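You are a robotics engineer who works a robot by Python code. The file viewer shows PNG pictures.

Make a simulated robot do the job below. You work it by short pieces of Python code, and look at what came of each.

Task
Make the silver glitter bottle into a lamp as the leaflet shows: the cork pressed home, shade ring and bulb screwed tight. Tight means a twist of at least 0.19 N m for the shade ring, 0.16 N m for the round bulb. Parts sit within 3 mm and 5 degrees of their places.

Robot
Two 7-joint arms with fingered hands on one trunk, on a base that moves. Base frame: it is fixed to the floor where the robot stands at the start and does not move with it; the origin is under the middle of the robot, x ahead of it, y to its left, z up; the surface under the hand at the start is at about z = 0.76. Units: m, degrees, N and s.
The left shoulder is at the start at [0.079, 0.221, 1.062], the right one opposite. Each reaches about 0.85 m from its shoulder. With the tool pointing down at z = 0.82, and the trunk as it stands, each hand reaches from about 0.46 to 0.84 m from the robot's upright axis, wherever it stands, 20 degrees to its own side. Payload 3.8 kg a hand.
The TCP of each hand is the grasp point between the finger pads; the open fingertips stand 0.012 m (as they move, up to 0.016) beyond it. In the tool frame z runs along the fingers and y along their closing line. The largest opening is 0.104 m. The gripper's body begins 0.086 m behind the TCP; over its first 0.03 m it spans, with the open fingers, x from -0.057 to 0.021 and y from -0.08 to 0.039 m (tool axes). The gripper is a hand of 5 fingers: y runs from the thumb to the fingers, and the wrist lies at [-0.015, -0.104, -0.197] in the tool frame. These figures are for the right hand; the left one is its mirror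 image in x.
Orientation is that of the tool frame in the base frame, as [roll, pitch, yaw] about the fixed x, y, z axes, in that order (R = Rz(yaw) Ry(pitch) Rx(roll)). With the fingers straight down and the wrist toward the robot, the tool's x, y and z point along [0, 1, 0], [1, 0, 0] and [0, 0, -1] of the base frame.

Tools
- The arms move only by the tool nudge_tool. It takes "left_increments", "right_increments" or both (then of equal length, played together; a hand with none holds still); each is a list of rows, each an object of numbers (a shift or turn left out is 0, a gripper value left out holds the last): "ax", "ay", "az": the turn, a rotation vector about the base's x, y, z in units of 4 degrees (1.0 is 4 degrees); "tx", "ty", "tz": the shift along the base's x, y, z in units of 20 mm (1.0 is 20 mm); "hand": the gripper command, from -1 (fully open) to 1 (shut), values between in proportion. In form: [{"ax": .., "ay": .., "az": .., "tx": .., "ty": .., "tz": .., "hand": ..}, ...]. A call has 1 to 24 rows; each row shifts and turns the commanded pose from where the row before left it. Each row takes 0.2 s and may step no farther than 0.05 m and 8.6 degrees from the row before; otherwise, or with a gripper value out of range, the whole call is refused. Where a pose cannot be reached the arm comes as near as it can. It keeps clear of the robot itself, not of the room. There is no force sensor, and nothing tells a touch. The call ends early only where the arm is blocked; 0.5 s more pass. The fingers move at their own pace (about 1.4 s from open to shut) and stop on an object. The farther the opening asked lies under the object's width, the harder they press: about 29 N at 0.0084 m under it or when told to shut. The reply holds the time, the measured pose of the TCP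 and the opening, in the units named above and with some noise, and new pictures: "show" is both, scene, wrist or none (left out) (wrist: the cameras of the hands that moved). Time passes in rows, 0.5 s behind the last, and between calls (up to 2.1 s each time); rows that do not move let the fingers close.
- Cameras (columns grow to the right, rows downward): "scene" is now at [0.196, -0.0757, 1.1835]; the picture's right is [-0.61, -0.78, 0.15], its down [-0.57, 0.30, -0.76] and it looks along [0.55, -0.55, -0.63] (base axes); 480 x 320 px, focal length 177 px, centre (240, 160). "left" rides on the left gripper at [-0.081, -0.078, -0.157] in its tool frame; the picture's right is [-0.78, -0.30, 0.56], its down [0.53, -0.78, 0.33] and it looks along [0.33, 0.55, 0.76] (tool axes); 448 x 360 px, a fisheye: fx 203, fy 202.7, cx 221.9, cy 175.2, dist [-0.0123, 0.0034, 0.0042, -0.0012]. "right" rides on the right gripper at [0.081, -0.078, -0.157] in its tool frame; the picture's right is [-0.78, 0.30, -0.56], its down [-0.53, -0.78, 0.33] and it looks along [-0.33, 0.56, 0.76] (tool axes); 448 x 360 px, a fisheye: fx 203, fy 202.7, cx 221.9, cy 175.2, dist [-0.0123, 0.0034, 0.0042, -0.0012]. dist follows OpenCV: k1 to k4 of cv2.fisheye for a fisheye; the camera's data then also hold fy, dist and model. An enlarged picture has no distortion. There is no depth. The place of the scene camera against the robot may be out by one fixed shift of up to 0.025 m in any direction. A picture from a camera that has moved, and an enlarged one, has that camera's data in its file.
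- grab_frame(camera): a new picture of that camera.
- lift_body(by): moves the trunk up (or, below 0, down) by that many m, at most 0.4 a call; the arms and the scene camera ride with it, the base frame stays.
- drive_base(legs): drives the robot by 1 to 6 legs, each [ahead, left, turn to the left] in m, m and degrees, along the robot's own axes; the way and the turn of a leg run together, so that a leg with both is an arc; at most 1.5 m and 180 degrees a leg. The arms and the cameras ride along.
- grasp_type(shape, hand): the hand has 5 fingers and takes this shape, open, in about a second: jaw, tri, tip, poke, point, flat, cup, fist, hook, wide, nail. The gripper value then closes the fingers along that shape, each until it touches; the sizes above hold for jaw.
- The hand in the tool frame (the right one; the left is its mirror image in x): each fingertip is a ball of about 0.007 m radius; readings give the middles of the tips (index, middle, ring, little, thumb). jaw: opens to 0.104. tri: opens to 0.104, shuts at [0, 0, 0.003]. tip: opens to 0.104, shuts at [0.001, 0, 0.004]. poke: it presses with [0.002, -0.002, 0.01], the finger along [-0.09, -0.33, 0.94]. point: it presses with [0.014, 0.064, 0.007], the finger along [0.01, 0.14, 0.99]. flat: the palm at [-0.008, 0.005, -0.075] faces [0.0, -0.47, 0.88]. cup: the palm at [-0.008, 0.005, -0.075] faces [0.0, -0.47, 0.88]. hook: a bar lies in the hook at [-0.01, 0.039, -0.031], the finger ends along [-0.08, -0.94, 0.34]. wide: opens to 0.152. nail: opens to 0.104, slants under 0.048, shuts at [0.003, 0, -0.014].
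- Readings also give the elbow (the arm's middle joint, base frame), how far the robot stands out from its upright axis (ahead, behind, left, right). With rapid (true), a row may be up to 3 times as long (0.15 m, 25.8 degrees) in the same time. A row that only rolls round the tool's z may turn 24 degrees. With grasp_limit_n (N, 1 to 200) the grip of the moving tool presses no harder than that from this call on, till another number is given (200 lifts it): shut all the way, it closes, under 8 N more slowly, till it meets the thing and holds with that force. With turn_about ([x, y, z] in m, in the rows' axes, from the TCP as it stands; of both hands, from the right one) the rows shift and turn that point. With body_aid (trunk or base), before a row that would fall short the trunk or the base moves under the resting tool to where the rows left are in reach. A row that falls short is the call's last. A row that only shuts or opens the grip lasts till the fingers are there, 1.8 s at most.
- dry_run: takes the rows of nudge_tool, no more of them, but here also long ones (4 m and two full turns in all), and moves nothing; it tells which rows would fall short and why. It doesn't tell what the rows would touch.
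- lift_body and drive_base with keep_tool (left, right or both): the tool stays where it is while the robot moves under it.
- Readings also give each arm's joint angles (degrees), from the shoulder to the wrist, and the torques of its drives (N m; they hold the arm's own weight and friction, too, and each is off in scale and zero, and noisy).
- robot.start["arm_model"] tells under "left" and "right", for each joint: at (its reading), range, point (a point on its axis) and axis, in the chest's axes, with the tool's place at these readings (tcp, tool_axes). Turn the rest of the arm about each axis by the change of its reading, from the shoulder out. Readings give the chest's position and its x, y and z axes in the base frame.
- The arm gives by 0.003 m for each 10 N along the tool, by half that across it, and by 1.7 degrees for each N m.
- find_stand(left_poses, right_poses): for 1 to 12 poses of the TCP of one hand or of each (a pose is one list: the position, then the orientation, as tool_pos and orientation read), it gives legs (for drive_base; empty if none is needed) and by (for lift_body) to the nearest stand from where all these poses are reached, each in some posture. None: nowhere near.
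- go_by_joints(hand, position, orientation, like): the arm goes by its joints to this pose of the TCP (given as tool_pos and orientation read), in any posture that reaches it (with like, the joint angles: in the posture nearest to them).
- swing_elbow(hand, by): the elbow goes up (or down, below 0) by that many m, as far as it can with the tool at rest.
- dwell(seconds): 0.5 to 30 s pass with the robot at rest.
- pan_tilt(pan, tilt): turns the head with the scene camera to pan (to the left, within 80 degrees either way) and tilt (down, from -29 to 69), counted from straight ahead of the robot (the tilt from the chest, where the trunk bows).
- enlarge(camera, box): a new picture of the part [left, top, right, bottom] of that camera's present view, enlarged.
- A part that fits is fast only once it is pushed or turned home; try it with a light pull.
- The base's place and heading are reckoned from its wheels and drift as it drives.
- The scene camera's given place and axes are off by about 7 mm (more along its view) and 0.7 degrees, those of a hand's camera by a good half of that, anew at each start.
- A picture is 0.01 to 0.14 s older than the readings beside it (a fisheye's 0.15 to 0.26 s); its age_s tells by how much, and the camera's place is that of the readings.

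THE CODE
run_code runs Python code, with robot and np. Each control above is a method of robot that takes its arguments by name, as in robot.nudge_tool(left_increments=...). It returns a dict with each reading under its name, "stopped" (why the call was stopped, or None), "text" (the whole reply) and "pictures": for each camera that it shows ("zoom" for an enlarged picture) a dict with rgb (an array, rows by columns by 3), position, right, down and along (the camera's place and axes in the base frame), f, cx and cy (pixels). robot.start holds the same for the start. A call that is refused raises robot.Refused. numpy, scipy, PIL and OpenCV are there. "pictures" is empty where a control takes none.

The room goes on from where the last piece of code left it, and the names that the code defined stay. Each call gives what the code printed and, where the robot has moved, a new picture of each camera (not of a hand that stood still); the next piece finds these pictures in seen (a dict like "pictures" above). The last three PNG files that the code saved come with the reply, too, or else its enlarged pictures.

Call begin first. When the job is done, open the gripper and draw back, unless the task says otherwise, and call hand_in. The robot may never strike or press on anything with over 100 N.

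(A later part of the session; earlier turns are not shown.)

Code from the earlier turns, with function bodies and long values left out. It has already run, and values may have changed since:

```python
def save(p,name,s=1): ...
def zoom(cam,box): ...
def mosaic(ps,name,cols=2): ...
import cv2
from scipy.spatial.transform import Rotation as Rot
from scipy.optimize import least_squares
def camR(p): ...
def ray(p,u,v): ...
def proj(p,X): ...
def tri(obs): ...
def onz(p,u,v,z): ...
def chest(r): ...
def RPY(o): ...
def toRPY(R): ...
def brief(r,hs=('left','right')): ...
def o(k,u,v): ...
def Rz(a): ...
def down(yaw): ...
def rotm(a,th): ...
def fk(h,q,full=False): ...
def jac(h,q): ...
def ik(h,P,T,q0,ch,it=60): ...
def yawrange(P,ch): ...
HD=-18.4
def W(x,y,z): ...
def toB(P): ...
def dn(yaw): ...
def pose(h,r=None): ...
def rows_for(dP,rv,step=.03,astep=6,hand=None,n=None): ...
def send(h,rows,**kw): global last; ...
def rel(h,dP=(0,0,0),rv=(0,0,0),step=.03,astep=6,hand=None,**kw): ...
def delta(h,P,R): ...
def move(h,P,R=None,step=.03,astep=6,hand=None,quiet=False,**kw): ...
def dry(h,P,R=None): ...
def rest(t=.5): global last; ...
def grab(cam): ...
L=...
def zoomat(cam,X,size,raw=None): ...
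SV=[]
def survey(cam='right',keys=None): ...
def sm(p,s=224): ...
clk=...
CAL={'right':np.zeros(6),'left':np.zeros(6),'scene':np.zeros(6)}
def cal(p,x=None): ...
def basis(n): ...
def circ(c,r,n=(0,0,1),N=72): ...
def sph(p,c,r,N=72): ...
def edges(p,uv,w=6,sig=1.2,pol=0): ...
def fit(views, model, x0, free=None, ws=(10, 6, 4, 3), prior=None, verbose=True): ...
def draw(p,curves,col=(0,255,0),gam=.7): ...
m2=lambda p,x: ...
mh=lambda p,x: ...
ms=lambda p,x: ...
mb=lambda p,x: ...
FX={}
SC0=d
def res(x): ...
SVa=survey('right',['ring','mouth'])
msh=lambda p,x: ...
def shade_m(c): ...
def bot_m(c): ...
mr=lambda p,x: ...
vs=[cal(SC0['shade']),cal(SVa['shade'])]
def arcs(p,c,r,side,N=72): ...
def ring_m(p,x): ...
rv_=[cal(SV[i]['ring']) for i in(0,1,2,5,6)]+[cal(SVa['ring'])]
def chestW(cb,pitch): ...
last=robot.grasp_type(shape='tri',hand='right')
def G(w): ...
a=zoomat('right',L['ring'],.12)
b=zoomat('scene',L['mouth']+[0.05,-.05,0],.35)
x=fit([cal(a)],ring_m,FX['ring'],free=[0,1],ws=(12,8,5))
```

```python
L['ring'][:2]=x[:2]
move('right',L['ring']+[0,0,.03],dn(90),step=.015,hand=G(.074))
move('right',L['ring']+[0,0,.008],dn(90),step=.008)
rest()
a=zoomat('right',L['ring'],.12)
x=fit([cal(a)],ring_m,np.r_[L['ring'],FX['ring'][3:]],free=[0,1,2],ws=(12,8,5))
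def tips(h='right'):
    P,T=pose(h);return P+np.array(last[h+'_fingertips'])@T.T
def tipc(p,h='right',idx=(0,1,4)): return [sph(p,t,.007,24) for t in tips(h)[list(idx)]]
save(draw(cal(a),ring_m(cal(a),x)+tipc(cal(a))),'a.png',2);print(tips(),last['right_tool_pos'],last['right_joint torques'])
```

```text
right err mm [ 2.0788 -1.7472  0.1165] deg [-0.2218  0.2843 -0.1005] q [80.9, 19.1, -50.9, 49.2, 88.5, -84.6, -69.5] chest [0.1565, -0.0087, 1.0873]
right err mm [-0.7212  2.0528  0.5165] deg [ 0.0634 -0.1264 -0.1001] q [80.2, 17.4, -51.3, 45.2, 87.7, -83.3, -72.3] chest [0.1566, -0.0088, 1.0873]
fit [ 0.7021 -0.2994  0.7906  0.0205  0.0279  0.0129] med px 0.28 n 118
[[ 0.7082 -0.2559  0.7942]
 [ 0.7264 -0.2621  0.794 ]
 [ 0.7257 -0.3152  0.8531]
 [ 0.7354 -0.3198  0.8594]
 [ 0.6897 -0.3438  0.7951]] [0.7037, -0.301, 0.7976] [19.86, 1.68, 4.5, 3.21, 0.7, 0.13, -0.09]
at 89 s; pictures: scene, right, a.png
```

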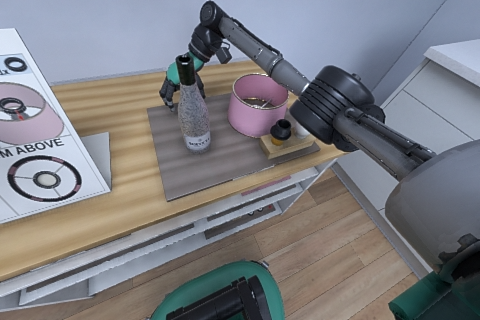

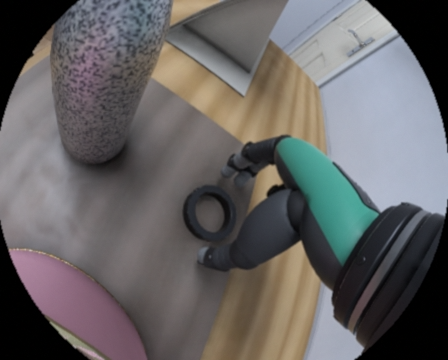

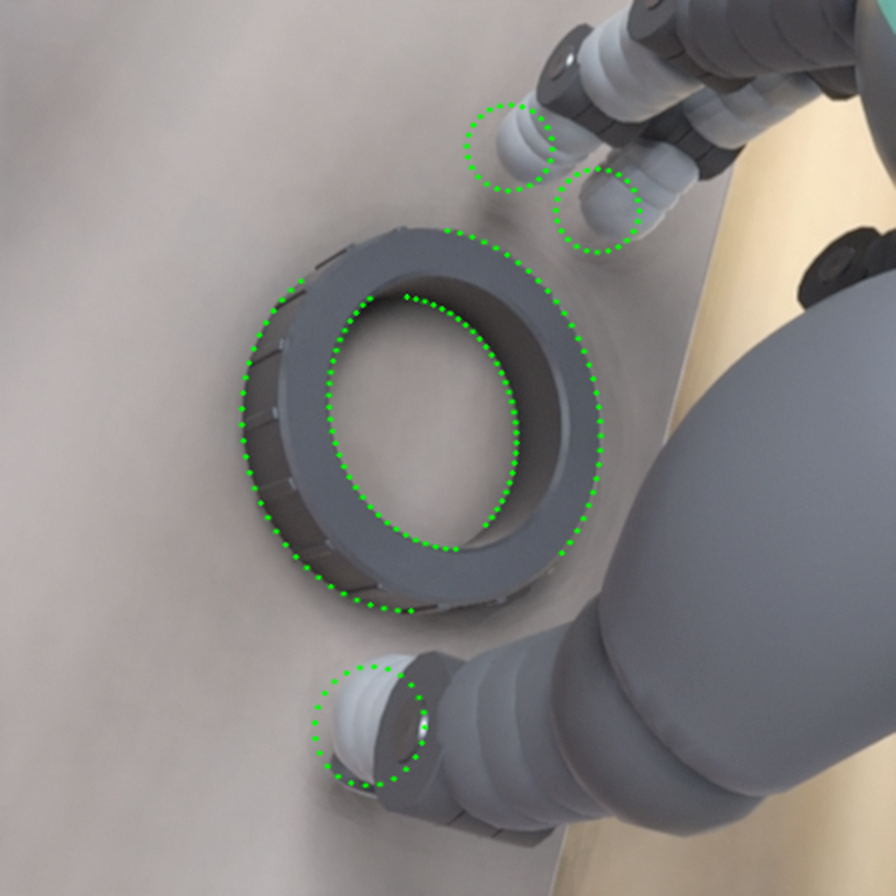

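```python
def st(h='right'): print(last[h+'_tool_pos'],last[h+'_orientation'],'w',last[h+'_width'],'tau',last[h+'_joint torques'])
rel('right',(-.0015,.0015,-.003),step=.003);st()
rel('right',(0,0,-.002),step=.003);st()
rel('right',(0,0,-.002),step=.003);st()
send('right',[{'hand':1}],grasp_limit_n=10);rest();st();print(tips(),last['right_fingertips'])
a=zoomat('right',L['ring'],.12)
x=fit([cal(a)],ring_m,np.r_[L['ring'],FX['ring'][3:]],free=[0,1,2],ws=(12,8,5))
P,T=pose('right');print('ring in tool',T.T@(x[:3]-P))
save(draw(cal(a),ring_m(cal(a),x)+tipc(cal(a))),'a.png',2)
```

```text
[0.7009, -0.2974, 0.7955] [-179.9, 0.0, 161.6] w 0.0741 tau [19.43, 1.05, 4.94, 2.45, 0.71, 0.08, -0.13]
[0.7016, -0.2991, 0.7914] [-179.9, -0.1, 161.6] w 0.0741 tau [19.64, 0.91, 4.69, 2.69, 0.67, 0.2, -0.11]
[0.7014, -0.2984, 0.7904] [-179.9, 0.0, 161.6] w 0.0741 tau [19.59, 1.73, 4.72, 3.06, 0.71, 0.15, -0.09]
[0.7013, -0.2985, 0.7908] [-179.9, 0.0, 161.6] w 0.0479 tau [19.63, 1.07, 4.37, 2.74, 0.63, 0.09, -0.06]
[[ 0.7026 -0.2658  0.7867]
 [ 0.7194 -0.2727  0.7862]
 [ 0.7224 -0.313   0.8518]
 [ 0.733  -0.3157  0.8579]
 [ 0.6907 -0.33    0.7884]] [[0.0091, 0.0314, 0.004], [-0.009, 0.0302, 0.0045], [-0.0246, -0.0072, -0.061], [-0.0355, -0.0064, -0.0671], [0.0001, -0.0332, 0.0025]]
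fit [ 0.7009 -0.3006  0.7914  0.0205  0.0279  0.0129] med px 0.48 n 118
ring in tool [-0.0002 -0.0021 -0.0006]
at 93 s; pictures: scene, right, a.png
```

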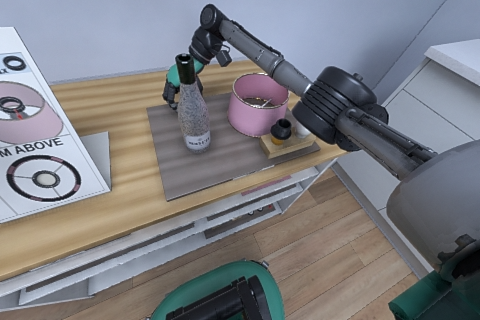

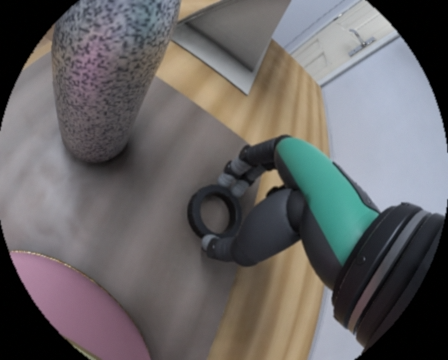

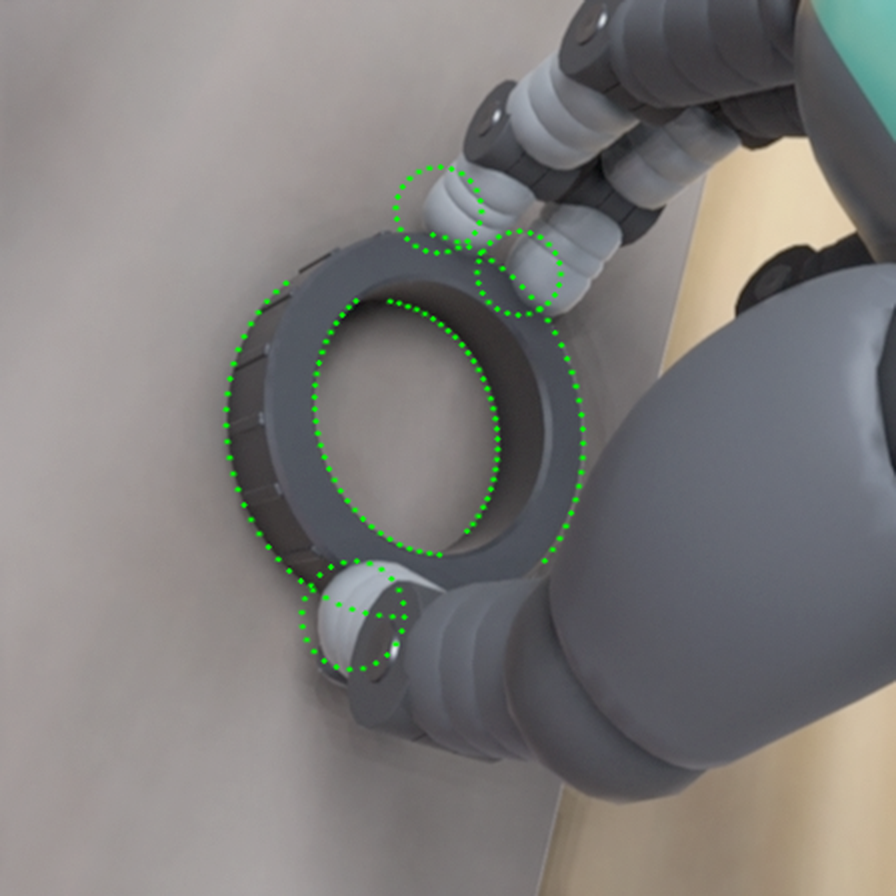

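```python
send('right',[{'hand':G(.074)}]);st()
def wrench(h,r,tau0):
    q=r[h+'_joint angles'];P,T,J=jac(h,q);C=chest(r)[1]
    d=np.array(r[h+'_joint torques'])-tau0
    sg=np.array([.6,.6,.35,.35,.08,.08,.04])
    A=J.T/sg[:,None];A=np.vstack([A,np.diag([1/30,1/30,1/30,1/.5,1/.5,1/.5])])
    w=np.linalg.lstsq(A,np.r_[d/sg,np.zeros(6)],rcond=None)[0]
    return C@w[:3],C@w[3:]   # force/torque the arm exerts
def tau(h,n=3):
    a=[]
    for i in range(n): rest(.5);a.append(last[h+'_joint torques'])
    return np.mean(a,0)
t0_=tau('right')
for i in range(8):
    rel('right',(0,0,-.0015));F,M=wrench('right',last,t0_);print(F.round(1),M.round(2),end=' ');st();print('   ',last['right_fingertips'][:2],last['right_fingertips'][4])
    if F[2]<-4:break
```

```text
[0.7013, -0.2985, 0.7904] [-179.9, 0.0, 161.6] w 0.0753 tau [20.09, 1.32, 4.73, 2.91, 0.7, 0.12, -0.07]
[ 0.9 -0.2  0.1] [0.01 0.17 0.13] [0.7011, -0.2978, 0.7887] [-179.9, 0.0, 161.6] w 0.0753 tau [20.23, 0.93, 4.66, 2.59, 0.68, 0.11, -0.11]
    [[0.0091, 0.0433, 0.0039], [-0.0094, 0.044, 0.0043]] [0.0006, -0.0462, 0.0026]
[ 0.4  0.3 -0.6] [-0.02 -0.    0.03] [0.7021, -0.2987, 0.788] [-179.9, 0.0, 161.6] w 0.0753 tau [19.49, 0.96, 4.65, 2.83, 0.67, 0.2, -0.12]
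    [[0.0091, 0.0433, 0.0039], [-0.0094, 0.044, 0.0043]] [0.0006, -0.0462, 0.0026]
[ 0.4  0.3 -0.3] [-0.06  0.01  0.03] [0.7013, -0.2987, 0.7859] [-179.9, -0.1, 161.6] w 0.0753 tau [19.62, 0.93, 4.73, 2.89, 0.67, 0.18, -0.11]
    [[0.0091, 0.0433, 0.0039], [-0.0094, 0.044, 0.0043]] [0.0006, -0.0462, 0.0026]
[ 1.1 -0.2 -0.8] [0.14 0.09 0.13] [0.701, -0.2991, 0.7852] [-179.9, 0.0, 161.6] w 0.0753 tau [19.57, 0.88, 4.75, 2.48, 0.7, 0.21, -0.15]
    [[0.0091, 0.0433, 0.0039], [-0.0094, 0.044, 0.0043]] [0.0006, -0.0462, 0.0026]
[ 1.3 -0.  -2.4] [0.07 0.06 0.06] [0.7012, -0.2991, 0.7847] [-180.0, 0.0, 161.6] w 0.0753 tau [18.54, 0.91, 4.45, 2.29, 0.49, 0.28, -0.14]
    [[0.0091, 0.0433, 0.0039], [-0.0079, 0.0446, 0.0039]] [0.0006, -0.0462, 0.0026]
[ 1.2 -0.2 -4.6] [0.08 0.07 0.06] [0.701, -0.298, 0.7839] [179.9, 0.2, 161.8] w 0.0752 tau [17.33, 1.11, 3.8, 1.78, 0.25, 0.22, -0.15]
    [[0.0091, 0.0433, 0.0039], [-0.0079, 0.0446, 0.0039]] [0.0006, -0.0462, 0.0026]
at 99 s; pictures: scene, right
```

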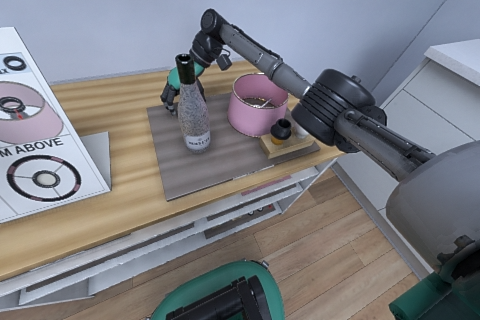

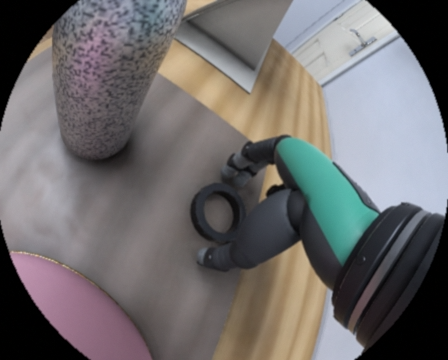

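```python
rel('right',(0,0,.0032));st();print(wrench('right',last,t0_))
send('right',[{'hand':1}],grasp_limit_n=10);rest();st();print(last['right_fingertips'])
def ringfit(a,guess,free=(0,1,2)):
    p=cal(a);x=fit([p],ring_m,np.r_[guess,FX['ring'][3:]],free=free,ws=(14,9,5,3));P,T=a['tool'];print('ring in tool',T.T@(x[:3]-P));return x,draw(p,ring_m(p,x)+tipc(p))
a=zoomat('right',L['ring'],.12);x,i1=ringfit(a,L['ring'])
rel('right',(0,0,.02),step=.008);rest();st();print(last['right_fingertips'])
a2=zoomat('right',L['ring']+[0,0,.02],.12);x,i2=ringfit(a2,x[:3]+[0,0,.02]);RINGPIC=a2;RINGTIPS=last['right_fingertips']
mosaic([cv2.resize(i,None,fx=1.7,fy=1.7) for i in(i1,i2)],'a.png')
```

```text
[0.7012, -0.298, 0.7842] [-179.8, -0.1, 161.7] w 0.0755 tau [20.33, 0.85, 4.39, 2.53, 0.61, 0.12, -0.05]
(array([ 1.142 ,  0.0405, -0.082 ]), array([-0.0902,  0.2546,  0.0835]))
[0.7012, -0.298, 0.7844] [-179.7, -0.1, 161.7] w 0.0468 tau [19.87, 1.28, 4.61, 2.68, 0.68, 0.12, -0.1]
[[0.0096, 0.0287, 0.0043], [-0.0086, 0.0294, 0.0036], [-0.0259, -0.0066, -0.0626], [-0.0367, -0.0067, -0.0681], [0.0007, -0.0334, 0.0031]]
fit [ 0.7003 -0.3     0.7911  0.0205  0.0279  0.0129] med px 0.26 n 110
ring in tool [ 0.0002 -0.0023 -0.0067]
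[0.7021, -0.2982, 0.8039] [-179.7, -0.1, 161.7] w 0.0467 tau [19.9, 0.83, 4.77, 2.71, 0.69, 0.17, -0.1]
[[0.0096, 0.0287, 0.0043], [-0.0086, 0.0294, 0.0036], [-0.0251, -0.0042, -0.0655], [-0.0376, -0.0061, -0.07], [0.0007, -0.0334, 0.0031]]
fit [ 0.7003 -0.3011  0.8111  0.0205  0.0279  0.0129] med px 0.45 n 108
ring in tool [ 0.0008 -0.0033 -0.0072]
at 103 s; pictures: scene, right, a.png
```

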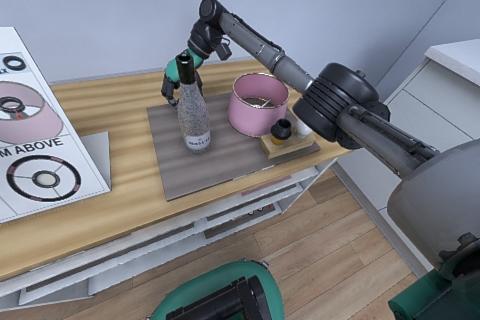

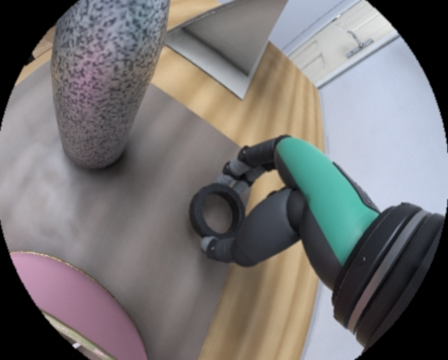

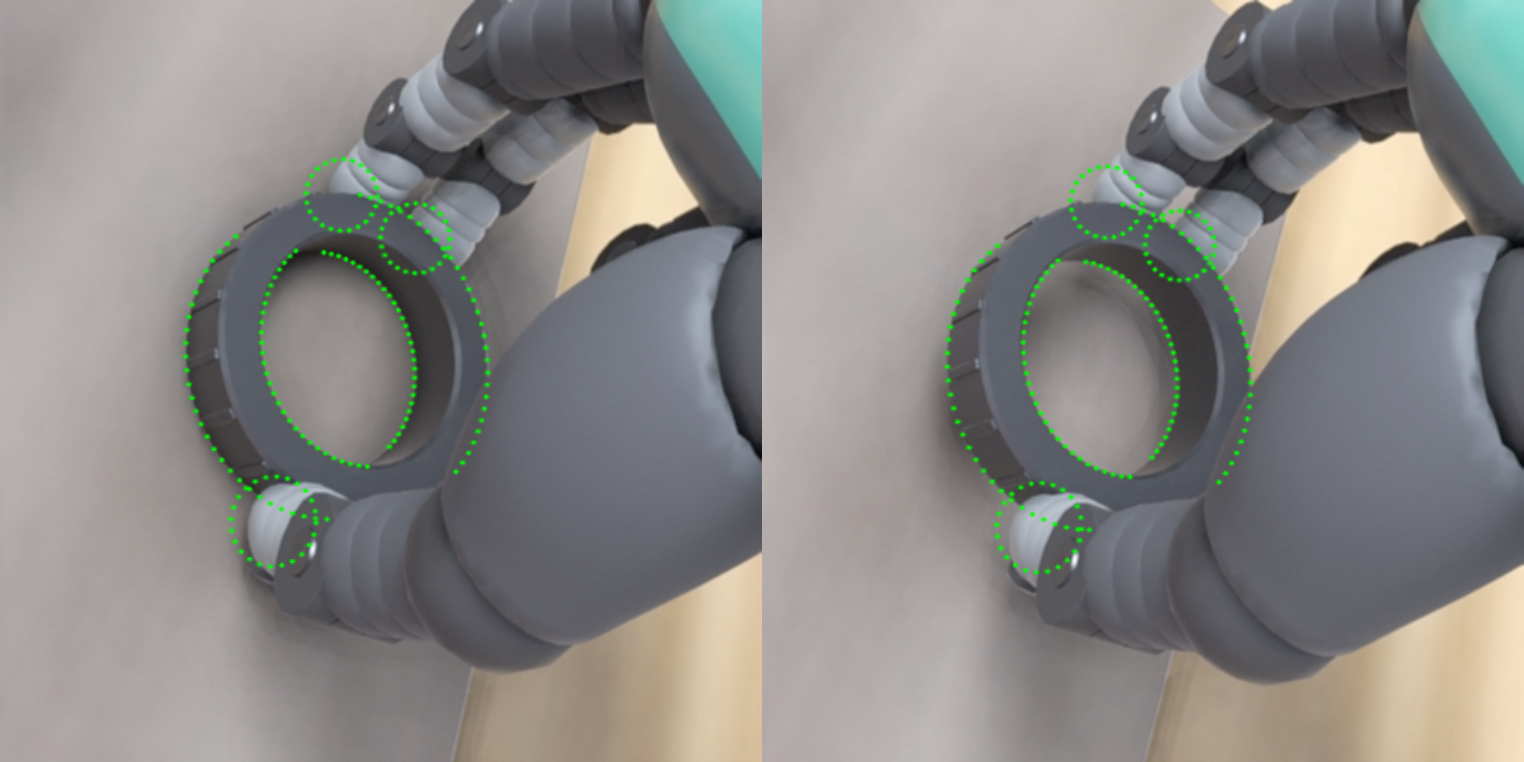

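```python
p=toB(pose('right')[0])
move('right',W(p[0],p[1],.96),dn(90),step=.02)
move('right',W(.60,-.33,.97),dn(85),step=.025)
move('right',W(.50,-.495,.93),dn(30),step=.025)
move('right',W(.50,-.495,.81),dn(30),step=.02);st()
```

```text
right err mm [ 0.5  2.5 -1.9] deg [ 0.2533 -0.1894 -0.1003] q [95.5, 17.8, -50.3, 46.6, 91.9, -95.4, -62.2] chest [0.1555, -0.0089, 1.0852]
right err mm [-0.4386 -0.8185  1.2   ] deg [-0.4311  0.514   0.0984] q [89.5, 43.8, -42.2, 55.2, 96.8, -105.6, -71.3] chest [0.1553, -0.0093, 1.0855]
right err mm [0.3917 2.5819 0.3   ] deg [-0.2938 -0.0606 -0.1   ] q [54.6, 92.5, -35.8, 88.5, 113.1, -65.6, -36.8] chest [0.1551, -0.0085, 1.088]
right err mm [-1.0083 -2.5181 -0.1   ] deg [ 0.3336 -0.1368  0.4005] q [45.9, 91.6, -45.8, 89.2, 116.5, -47.7, -44.1] chest [0.1553, -0.0086, 1.088]
[0.4393, -0.6218, 0.8101] [-179.8, 0.3, 101.2] w 0.0471 tau [9.28, 12.46, 7.5, -1.18, 0.32, 0.54, -0.03]
at 112 s; pictures: scene, right
```

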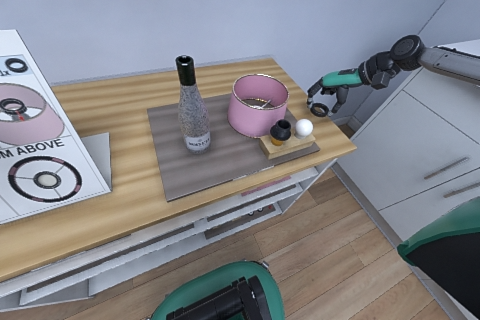

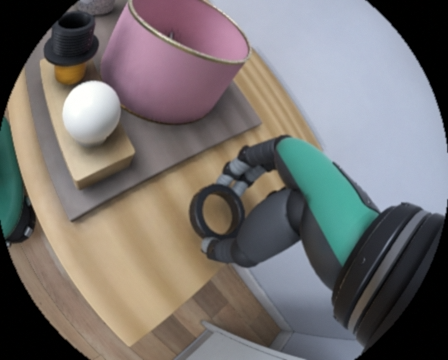

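```python
rest();SIDE={'sock':zoomat('right',L['sock']-[0,0,.03],.11),'bulb':zoomat('right',L['bulb']-[0,0,.02],.11)}
def guarded(h,d,nmax,Fmax,base=None,show=True,hand=None):
    d=np.array(d,float);u=d/np.linalg.norm(d)
    t=tau(h,2) if base is None else base
    for i in range(nmax):
        rel(h,d,hand=hand);F,M=wrench(h,last,t)
        if show: print(i,'F',F.round(1),'M',M.round(2),last[h+'_tool_pos'],last[h+'_orientation'],last[h+'_width'])
        if F@u>Fmax or last['stopped']: return True,t
    return False,t
rel('right',(0,0,-.02),step=.007)
hit,t=guarded('right',(0,0,-.002),14,2.5)
mosaic([draw(cal(SIDE['sock']),ms(0,np.r_[L['sock'],.0143,.0195,.027,.0256])),draw(cal(SIDE['bulb']),mb(cal(SIDE['bulb']),FX['bulb']))],'a.png')
```

```text
0 F [ 0.8 -1.  -0.6] M [0.1  0.1  0.05] [0.4385, -0.6217, 0.7885] [-179.9, 0.4, 101.2] 0.046
1 F [ 1.3 -1.2 -0.5] M [0.21 0.25 0.15] [0.4383, -0.6226, 0.7876] [-179.8, 0.4, 101.2] 0.046
2 F [ 0.6 -0.7  0. ] M [0.09 0.15 0.02] [0.4385, -0.6219, 0.7855] [-179.9, 0.4, 101.2] 0.0461
3 F [ 0.3 -0.9 -0.5] M [ 0.17 -0.03  0.11] [0.4404, -0.6211, 0.7821] [-179.9, 0.4, 101.2] 0.046
4 F [ 0.9 -1.   0.8] M [0.1  0.44 0.07] [0.4389, -0.6201, 0.7802] [-179.9, 0.4, 101.2] 0.046
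5 F [ 0.8 -1.  -0.6] M [0.08 0.14 0.05] [0.4395, -0.6224, 0.78] [-179.9, 0.4, 101.2] 0.046
6 F [ 1.1 -1.2 -0.5] M [0.21 0.15 0.14] [0.4389, -0.6218, 0.7769] [-179.8, 0.4, 101.2] 0.0463
7 F [ 0.6 -0.5 -0.4] M [0.04 0.06 0.03] [0.4389, -0.6213, 0.775] [-179.8, 0.4, 101.2] 0.0463
8 F [-0.5 -0.1 -0.5] M [ 0.02 -0.16  0.04] [0.4389, -0.6224, 0.7719] [-179.9, 0.4, 101.2] 0.0463
9 F [ 0.8 -0.7 -2.6] M [ 0.11 -0.04  0.09] [0.439, -0.6224, 0.7717] [-179.9, 0.4, 101.2] 0.0463
at 120 s; pictures: scene, right, a.png
```

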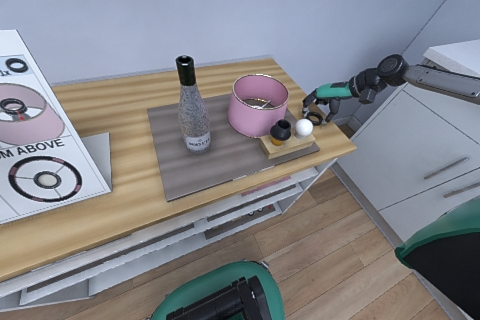

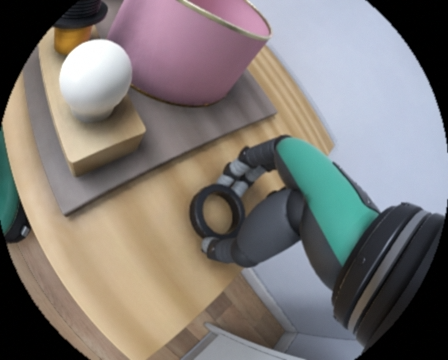

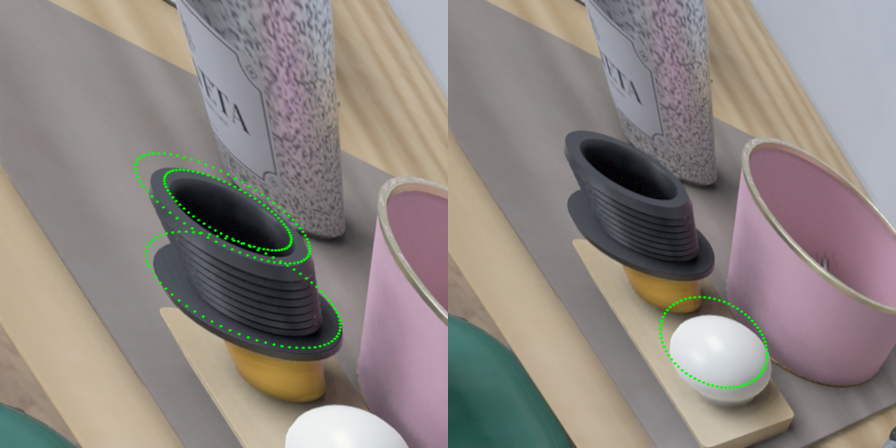

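```python
rel('right',(0,0,.0012));send('right',[{'hand':G(.075)}]);RINGP=pose('right')[0].copy();st()
rel('right',(0,0,.05),step=.012);rest()
L['ring']=RINGP+[0,0,.006]
n0=len(SV);survey('right',['ring','sock','bulb','hub'])
def Rax(ax,a): return Rot.from_rotvec(Rz(HD)@np.array(ax,float)*a,degrees=True).as_matrix()
move('right',W(.50,-.47,.95),dn(30),hand=-1)
for P,R in [((.46,-.40,.96),Rax((0,1,0),-30)@dn(10)),((.50,-.36,.97),Rax((1,0,0),30)@dn(20)),((.50,-.40,.97),Rax((1,0,0),-25)@dn(20)),((.46,-.36,.97),Rax((0,1,0),18)@dn(25))]:
    move('right',W(*P),R);survey('right')
ks=list(L);mosaic([sm(d.get(k)) for k in ks for d in SV[n0:]],'a.png',len(SV)-n0);print(n0,ks)
```

```text
[0.4388, -0.6225, 0.7724] [-179.9, 0.4, 101.3] w 0.0753 tau [9.42, 11.86, 7.3, -1.35, 0.34, 0.37, -0.1]
right err mm [2.083  0.6038 1.1   ] deg [ 0.0203 -0.0979 -0.2   ] q [53.2, 93.8, -31.9, 93.7, 111.8, -66.0, -31.4] chest [0.1552, -0.0083, 1.088]
right err mm [-1.3766 -1.549  -1.4   ] deg [-0.3958 -0.0559 -0.2076] q [40.3, 137.2, -49.8, 135.8, 112.4, 12.1, -3.1] chest [0.154, -0.0086, 1.0858]
right err mm [0.5044 1.0801 0.6   ] deg [ 0.3346 -0.1261  0.2163] q [72.3, 95.7, -55.4, 102.5, 131.8, -53.0, -14.6] chest [0.154, -0.0086, 1.086]
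right err mm [-1.6216 -0.1749 -0.3   ] deg [-0.1134  0.2337 -0.1234] q [75.3, 83.5, -45.0, 117.6, 69.6, -82.1, 3.5] chest [0.1538, -0.0085, 1.086]
right err mm [-0.2507 -0.2939  0.6   ] deg [-0.1766 -0.2079 -0.1088] q [75.1, 80.5, -41.7, 104.9, 98.8, -90.8, 1.4] chest [0.1542, -0.0086, 1.0859]
9 ['mouth', 'ring', 'hub', 'sock', 'bulb']
at 137 s; pictures: scene, right, a.png
```

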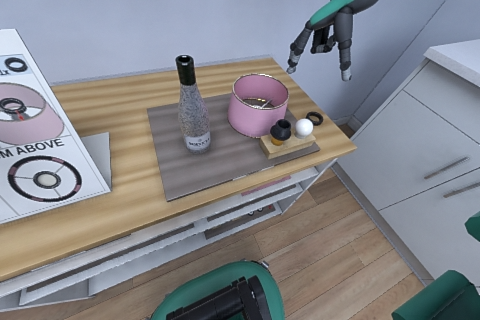

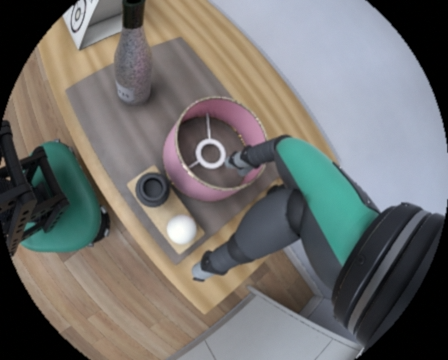

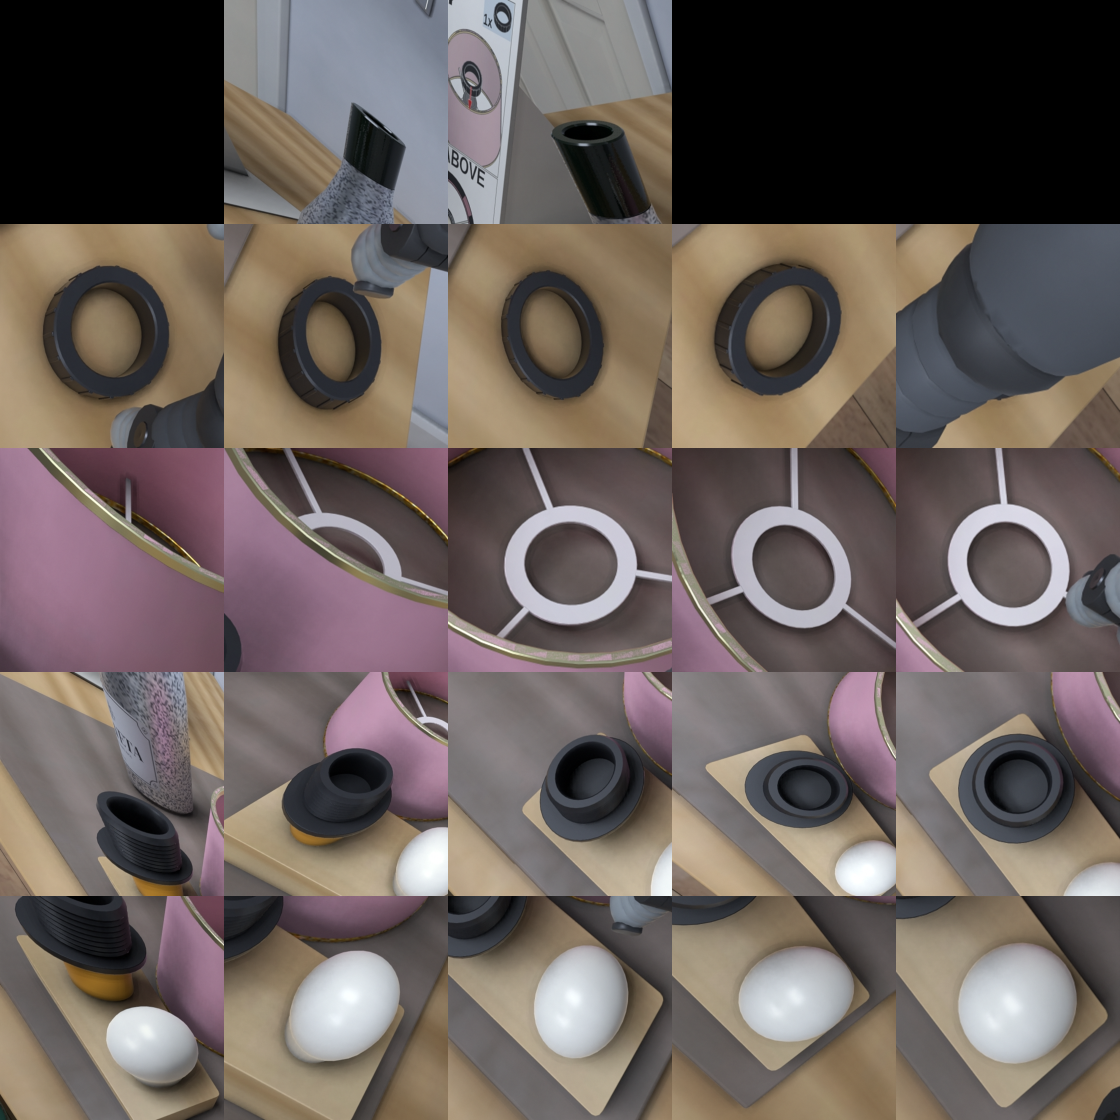

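```python
clk['ring0']=clk.pop('ring')
clk['ring']={9:(112,330),10:(335,337),11:(552,331),12:(781,333)}
clk['mouth'].update({11:(589,131)});clk['hub'].update({11:(570,561),12:(791,567),13:(1008,565)})
clk['sock'].update({9:(135,816),10:(356,772),11:(584,771),12:(804,787),13:(1017,787)})
clk['bulb'].update({9:(152,1045),10:(345,1005),11:(581,1001),12:(796,993),13:(1017,1002)})
L['ring0']=FX['ring'][:3].copy()
ms=lambda p,x:[(circ(x[:3],x[3]),0),(circ(x[:3]-[0,0,x[5]],x[4]),0)]
M2=dict(hub=(mh,[.0202,.029]),ring=(ring_m,FX['ring'][3:]),ring0=(ring_m,FX['ring'][3:]),mouth=(m2,[.0099,.0148]),sock=(ms,[.0143,.027,.0256]),bulb=(mb,[.0227]))
OBS=[];ims=[]
for k in clk:
    for i,(u,v) in clk[k].items():
        p0=SV[i]['ring' if k=='ring0' else k];p=cal(p0);o_,d=ray(p,(u%224)*2,(v%224)*2);D=(L[k]-o_)@d;X=o_+d*D
        m,ex=M2[k]
        x=fit([p],m,np.r_[X,ex],free=[0,1,2],ws=(8,5,3),prior=lambda x:np.array([((x[:3]-o_)@d-D)/.002]),verbose=False)
        OBS.append((k,i,p0,proj(p,x[:3])[0],np.linalg.norm(x[:3]-o_)));ims.append(cv2.resize(draw(p,m(p,x)),(200,200),interpolation=cv2.INTER_AREA))
mosaic(ims,'a.png',8)
ks=list(clk);vi=sorted({o_[1] for o_ in OBS})
def res(x):
    out=[];nz=x[6+3*len(ks):].reshape(-1,6)
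    for k,i,p0,uv,D in OBS:
        j=ks.index(k);o_,d=ray(cal(p0,x[:6]+nz[vi.index(i)]),*uv);e=x[6+3*j:9+3*j]-o_;out.append((e-d*(e@d))/.0003)
    return np.r_[np.ravel(out),x[:3]/.004,x[3:6]/.007,np.ravel(nz/np.array([.0006]*3+[.002]*3))]
s=least_squares(res,np.r_[CAL['right'],np.ravel([L[k] for k in ks]),np.zeros(6*len(vi))],x_scale=.001,loss='soft_l1',f_scale=2)
sd=np.sqrt(np.diag(np.linalg.inv(s.jac.T@s.jac)))
print(s.x[:3]*1000,np.degrees(s.x[3:6]),sd[:3]*1000,np.degrees(sd[3:6]));LN=dict(zip(ks,s.x[6:6+3*len(ks)].reshape(-1,3).copy()));print(LN)
print((np.linalg.norm(s.fun[:3*len(OBS)].reshape(-1,3),axis=1)*.3).round(2))
print((s.x[6+3*len(ks):].reshape(-1,6)*[1000,1000,1000,57,57,57]).round(2))
print([round(1000*(np.linalg.norm(LN[k]-cal(p0,s.x[:6])['position'])-D),1) for k,i,p0,uv,D in OBS])
print('cam offset in tool',pose('right')[1].T@camR(SV[-1]['raw'])@s.x[:3])
```

```text
[-1.5568  3.0867  2.3382] [ 0.411  -0.2976 -0.0501] [0.7803 0.6391 0.9008] [0.0953 0.1032 0.1126]
{'mouth': array([ 0.5687, -0.2477,  1.0033]), 'hub': array([ 0.5561, -0.4547,  0.7949]), 'sock': array([ 0.4321, -0.4113,  0.8665]), 'bulb': array([ 0.409 , -0.4837,  0.8306]), 'ring0': array([ 0.7008, -0.2988,  0.7855]), 'ring': array([ 0.4357, -0.6205,  0.7744])}
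[1.42 0.96 0.85 0.56 0.26 0.37 0.28 0.36 0.21 0.08 0.04 0.07 0.03 0.16 0.28 0.58 0.09 0.25 0.34 0.19 0.1  0.29 0.12 0.03 0.15 0.09 2.92 0.16 0.24 0.16 0.21
 0.03 0.16 0.06 0.14 0.16 1.14 0.15 0.47 0.33 0.44 0.14 0.17 0.18 0.17 0.2  0.31 0.71]
[[-0.33  1.66  0.7   0.11  0.05 -0.  ]
 [-0.16  0.54  1.89  0.03 -0.    0.07]
 [ 0.58 -0.02 -1.53 -0.08 -0.04 -0.05]
 [ 0.21  0.01  0.26  0.03  0.07 -0.04]
 [ 0.14 -0.67 -0.69 -0.14 -0.08  0.04]
 [ 0.37 -0.05  0.27 -0.11  0.05 -0.05]
 [-0.5   0.1  -0.44  0.04 -0.06  0.05]
 [-0.88 -0.13 -0.29  0.01 -0.13  0.03]
 [ 0.28 -0.23 -0.07 -0.06  0.06  0.01]
 [-0.59  0.09 -0.82  0.05 -0.16  0.06]
 [ 0.21 -0.36  0.99  0.11  0.09 -0.14]
 [ 0.47 -0.26  0.14  0.02  0.1   0.  ]]
[np.float64(-7.7), np.float64(-4.0), np.float64(-1.2), np.float64(-1.6), np.float64(-0.7), np.float64(1.2), np.float64(-10.1), np.float64(0.1), np.float64(1.2), np.float64(-0.0), np.float64(1.8), np.float64(1.7), np.float64(2.1), np.float64(1.2), np.float64(0.2), np.float64(1.4), np.float64(1.5), np.float64(0.1), np.float64(1.3), np.float64(-0.5), np.float64(1.2), np.float64(0.8), np.float64(-0.9), np.float64(0.8), np.float64(-0.3), np.float64(1.7), np.float64(-0.3), np.float64(0.8), np.float64(12.6), np.float64(9.2), np.float64(12.4), np.float64(15.1), np.float64(17.6), np.float64(6.1), np.float64(8.0), np.float64(8.3), np.float64(9.1), np.float64(9.8), np.float64(-2.2), np.float64(-0.5), np.float64(-2.0), np.float64(-1.8), np.float64(0.5), np.float64(1.3), np.float64(-1.8), np.float64(-3.5), np.float64(-1.7), np.float64(-4.1)]
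cam offset in tool [-0.0012 -0.0016  0.0037]
at 137 s; pictures: a.png
```

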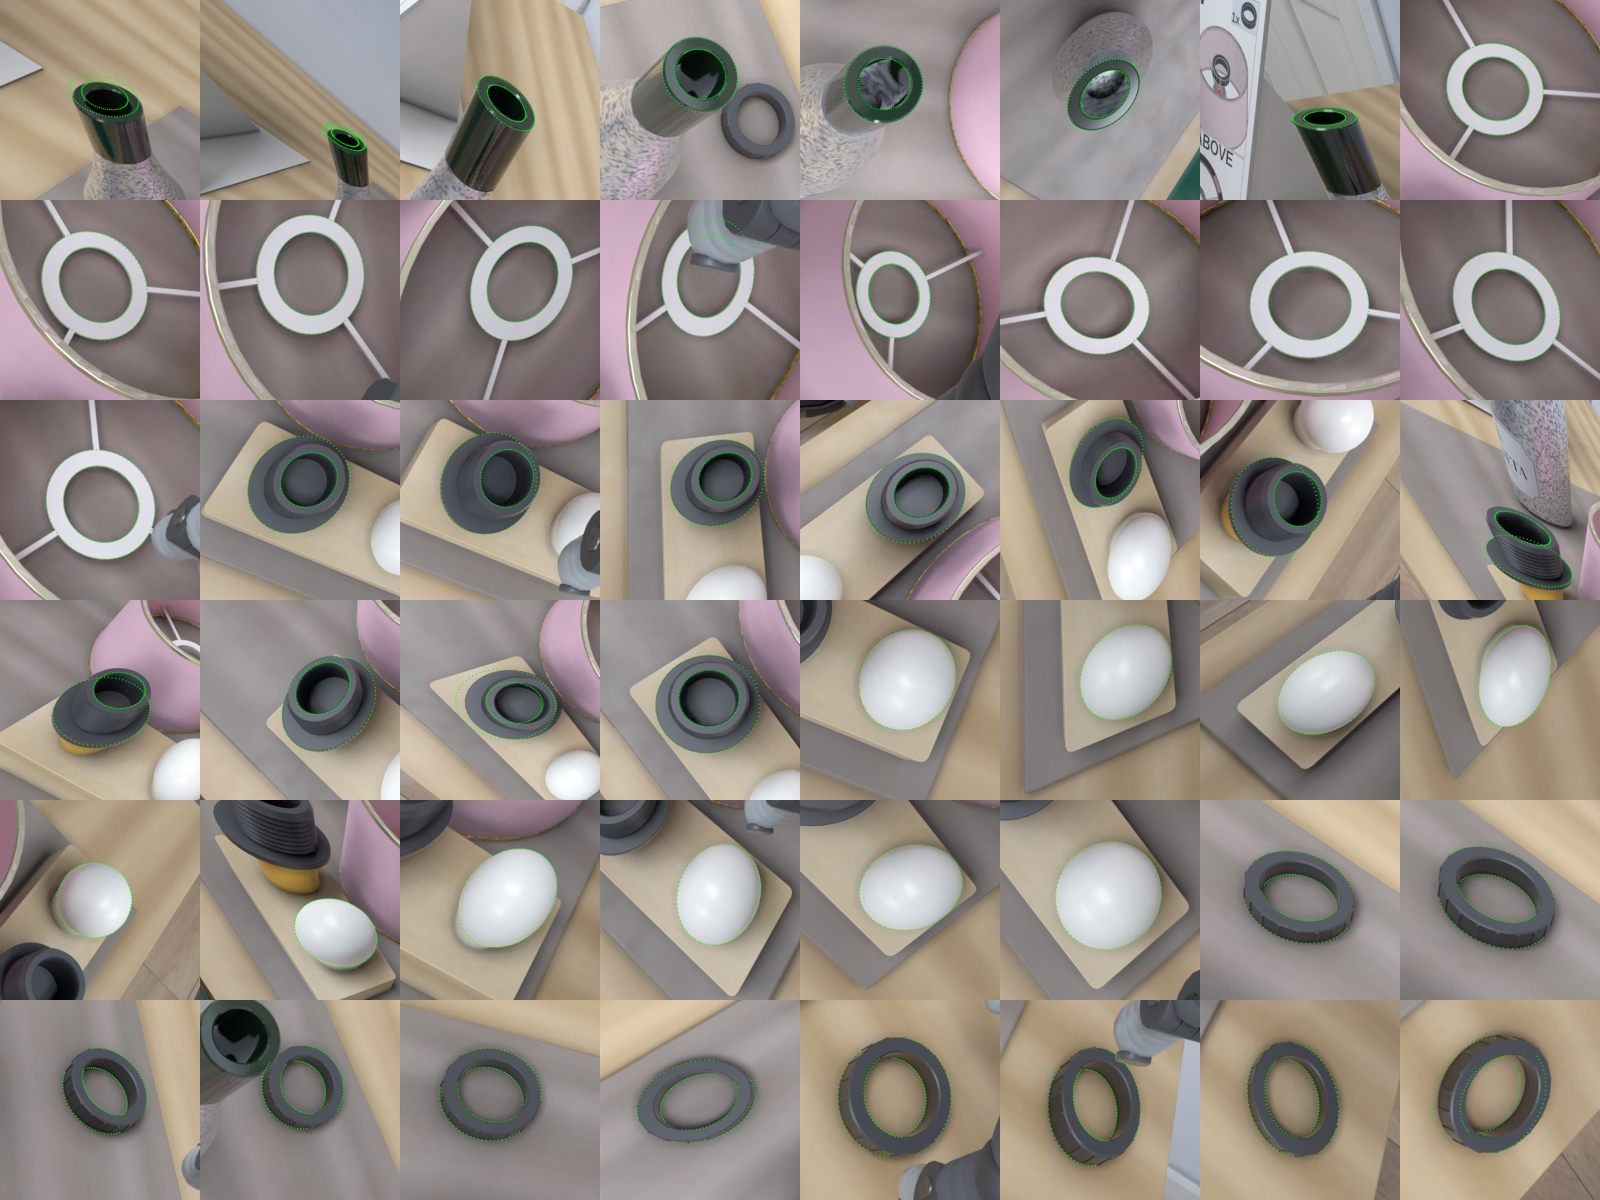

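```python
CAL['right']=s.x[:6].copy();L.update(LN);L.pop('ring0');FX['bulb']=np.r_[L['bulb'],.0235]
move('right',W(.45,-.38,.95),dn(35))
last=robot.lift_body(by=0.14);brief(last)
def side(th):
    t=np.radians(th);z=np.array([np.cos(t),-np.sin(t),0]);x=np.array([0,0,-1.]);return Rz(HD)@np.c_[x,np.cross(z,x),z]
BOT=np.r_[L['mouth'][:2],.855]
ch=chest(last)
for th in(35,50,65,80):
  R=side(th)
  for back in(.11,-.006):
    best=[]
    for q0 in([20,30,0,90,0,0,0],[30,30,-40,100,60,-30,60],[0,20,20,90,-60,30,-60],[40,20,-30,60,90,-40,-90]):
        q,e,m=ik('left',BOT-back*R[:,2],R,q0,ch,100);pts=fk('left',q,True)[2]@ch[1].T+ch[0]
        best.append((round(e,4),round(m),q.round(),toB(pts[3]).round(2)))
    print(th,back);[print('   ',b) for b in best]
R=side(50);dry('left',BOT-.11*R[:,2]+[0,0,.1],R)
```

```text
right err mm [ 0.5476 -0.315   0.    ] deg [ 0.2484 -0.1352  0.3003] q [74.3, 101.4, -53.7, 115.4, 111.3, -60.5, -21.8] chest [0.1538, -0.009, 1.09]
t 140.8 stopped None chest [0.1116, 0.0052, 1.2315] [0.9455, -0.3192, -0.0639] base [0.1201, 0.0032, -18.4]
left [0.5779, 0.1134, 1.1483] [-179.9, 0.4, 41.4] w 0.1035 q [44.3, 82.1, -16.0, 129.0, 92.3, -77.0, 14.5] tau [8.66, 9.4, 7.94, 0.26, -0.15, 0.59, 0.03]
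right [0.4259, -0.5018, 1.0902] [-179.7, 0.0, 106.4] w 0.1011 q [51.8, 91.2, -39.2, 107.1, 105.7, -63.5, -20.5] tau [9.93, 8.95, 7.94, -1.31, 0.32, 0.53, -0.05]
35 0.11
    (np.float64(0.0), 33, array([ -5.,  10., -53.,  91.,  81.,  56.,  15.]), array([0.01, 0.25, 0.94]))
    (np.float64(0.0), 33, array([ -5.,  10., -52.,  91.,  80.,  56.,  15.]), array([0.  , 0.25, 0.94]))
    (np.float64(0.3987), 0, array([ -34.,  -23.,    6.,  103.,  -76.,   26., -172.]), array([-0.11,  0.11,  1.  ]))
    (np.float64(0.1057), 0, array([ -30.,  -23.,  -11.,   91.,  164.,  -29., -111.]), array([-0.09,  0.1 ,  0.99]))
35 -0.006
    (np.float64(0.0), 21, array([ 16.,  -2., -59.,  67.,  91.,  59.,  17.]), array([0.11, 0.18, 0.95]))
    (np.float64(0.0), 21, array([ 16.,  -2., -59.,  67.,  91.,  59.,  17.]), array([0.11, 0.18, 0.95]))
    (np.float64(0.5005), 0, array([ -10.,  -23.,   18.,   91.,  -77.,   25., -172.]), array([-0.  ,  0.11,  0.96]))
    (np.float64(0.2376), 0, array([  -8.,  -23.,   -1.,   72.,  164.,  -29., -121.]), array([0.  , 0.11, 0.96]))
50 0.11
    (np.float64(0.0), 39, array([ -8.,  16., -41.,  96.,  72.,  32.,  26.]), array([-0.  ,  0.28,  0.94]))
    (np.float64(0.0), 33, array([-13.,  10., -34.,  96.,  60.,  26.,  31.]), array([-0.03,  0.26,  0.94]))
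    (np.float64(0.3151), 0, array([ -24.,  -23.,    7.,   98.,  -80.,   31., -172.]), array([-0.07,  0.11,  0.98]))
    (np.float64(0.0), 1, array([-24., -22.,  -7.,  96., 134., -21., -69.]), array([-0.07,  0.11,  0.98]))
50 -0.006
    (np.float64(0.0), 28, array([ 14.,   5., -54.,  75.,  85.,  40.,  21.]), array([0.1 , 0.22, 0.94]))
    (np.float64(0.0), 27, array([ 12.,   4., -52.,  75.,  83.,  38.,  21.]), array([0.09, 0.22, 0.94]))
    (np.float64(0.4453), 0, array([  -7.,  -23.,   15.,   83.,  -79.,   28., -172.]), array([0.01, 0.11, 0.96]))
    (np.float64(0.0655), 0, array([ -6., -23.,  -8.,  75., 156., -19., -97.]), array([0.01, 0.1 , 0.96]))
65 0.11
    (np.float64(0.0), 50, array([  2.,  27., -44.,  93.,  61.,  22.,  50.]), array([0.05, 0.34, 0.96]))
    (np.float64(0.0), 46, array([ -2.,  23., -38.,  93.,  48.,  18.,  59.]), array([0.03, 0.32, 0.95]))
    (np.float64(0.2146), 0, array([ -13.,  -23.,    8.,   92.,  -88.,   40., -172.]), array([-0.02,  0.11,  0.96]))
    (np.float64(0.0), 18, array([-14.,  -5.,  -9.,  93., 115., -23., -35.]), array([-0.03,  0.19,  0.94]))
65 -0.006
    (np.float64(0.0), 33, array([ 14.,  10., -50.,  76.,  68.,  22.,  39.]), array([0.11, 0.25, 0.95]))
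    (np.float64(0.0), 30, array([ 11.,   7., -43.,  76.,  55.,  18.,  46.]), array([0.09, 0.23, 0.94]))
    (np.float64(0.3249), 0, array([  -2.,  -23.,    7.,   76.,  -84.,   32., -172.]), array([0.03, 0.11, 0.96]))
    (np.float64(0.0), 6, array([ -2., -17., -13.,  76., 123., -18., -53.]), array([0.03, 0.13, 0.95]))
80 0.11
    (np.float64(0.0), 61, array([ 27.,  39., -68.,  83.,  50.,  27.,  82.]), array([0.14, 0.38, 1.01]))
    (np.float64(0.0), 61, array([ 28.,  39., -69.,  83.,  51.,  28.,  82.]), array([0.14, 0.38, 1.01]))
    (np.float64(0.15), 0, array([  -1.,  -10.,    6.,   83.,  -88.,   49., -172.]), array([0.04, 0.17, 0.94]))
    (np.float64(0.0), 25, array([ -1.,   2.,  -7.,  83., 107., -37., -20.]), array([0.04, 0.23, 0.94]))
80 -0.006
    (np.float64(0.0), 43, array([ 30.,  20., -67.,  73.,  56.,  22.,  70.]), array([0.17, 0.29, 0.98]))
    (np.float64(0.0), 43, array([ 30.,  20., -67.,  73.,  55.,  22.,  70.]), array([0.17, 0.29, 0.98]))
    (np.float64(0.2028), 0, array([   5.,  -19.,   -1.,   71.,  -88.,   39., -172.]), array([0.07, 0.13, 0.95]))
    (np.float64(0.0), 17, array([  7.,  -6., -18.,  73., 113., -26., -30.]), array([0.07, 0.18, 0.94]))
every row is in reach
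left fingertips at the last pose, as now bent (base frame): [[0.583, -0.127, 0.962], [0.584, -0.127, 0.945], [0.584, -0.123, 0.928], [0.574, -0.107, 0.913], [0.474, -0.169, 0.956]]
at 141 s; pictures: scene, right, left
```

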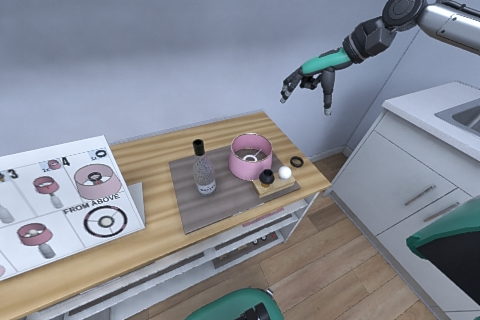

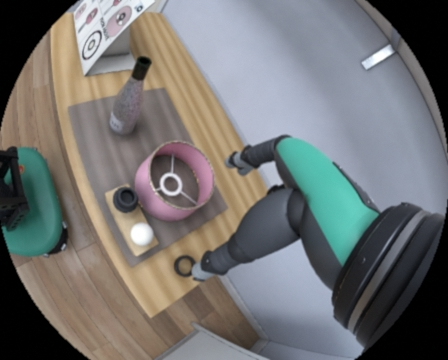

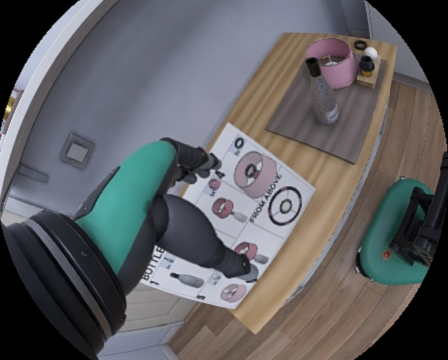

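```python
RL=side(55);pre=BOT-.12*RL[:,2]
move('left',W(.40,.06,1.10),RL,astep=5);print(toB(last['left_elbow']))
move('left',pre+[0,0,.10],RL,step=.02);print(toB(last['left_elbow']))
SVL=[survey('left')]
last=robot.pan_tilt(pan=-8,tilt=50)
```

```text
left err mm [-32.9107 -96.4271 -27.9   ] deg [-49.3741  14.0646  27.6183] q [37.6, 106.6, -35.3, 143.8, 75.1, -16.9, 70.3] chest [0.1112, 0.0054, 1.2315]
[0.0166 0.5051 1.2977]
left err mm [ -19.3111 -155.7463 -165.    ] deg [-46.9786  13.0725  26.4029] q [39.3, 103.3, -39.1, 143.9, 64.4, -17.5, 80.0] chest [0.1115, 0.0055, 1.2315]
[0.0243 0.5104 1.285 ]
at 146 s; pictures: scene, left, 256_zoom.png, 257_zoom.png, 258_zoom.png
```

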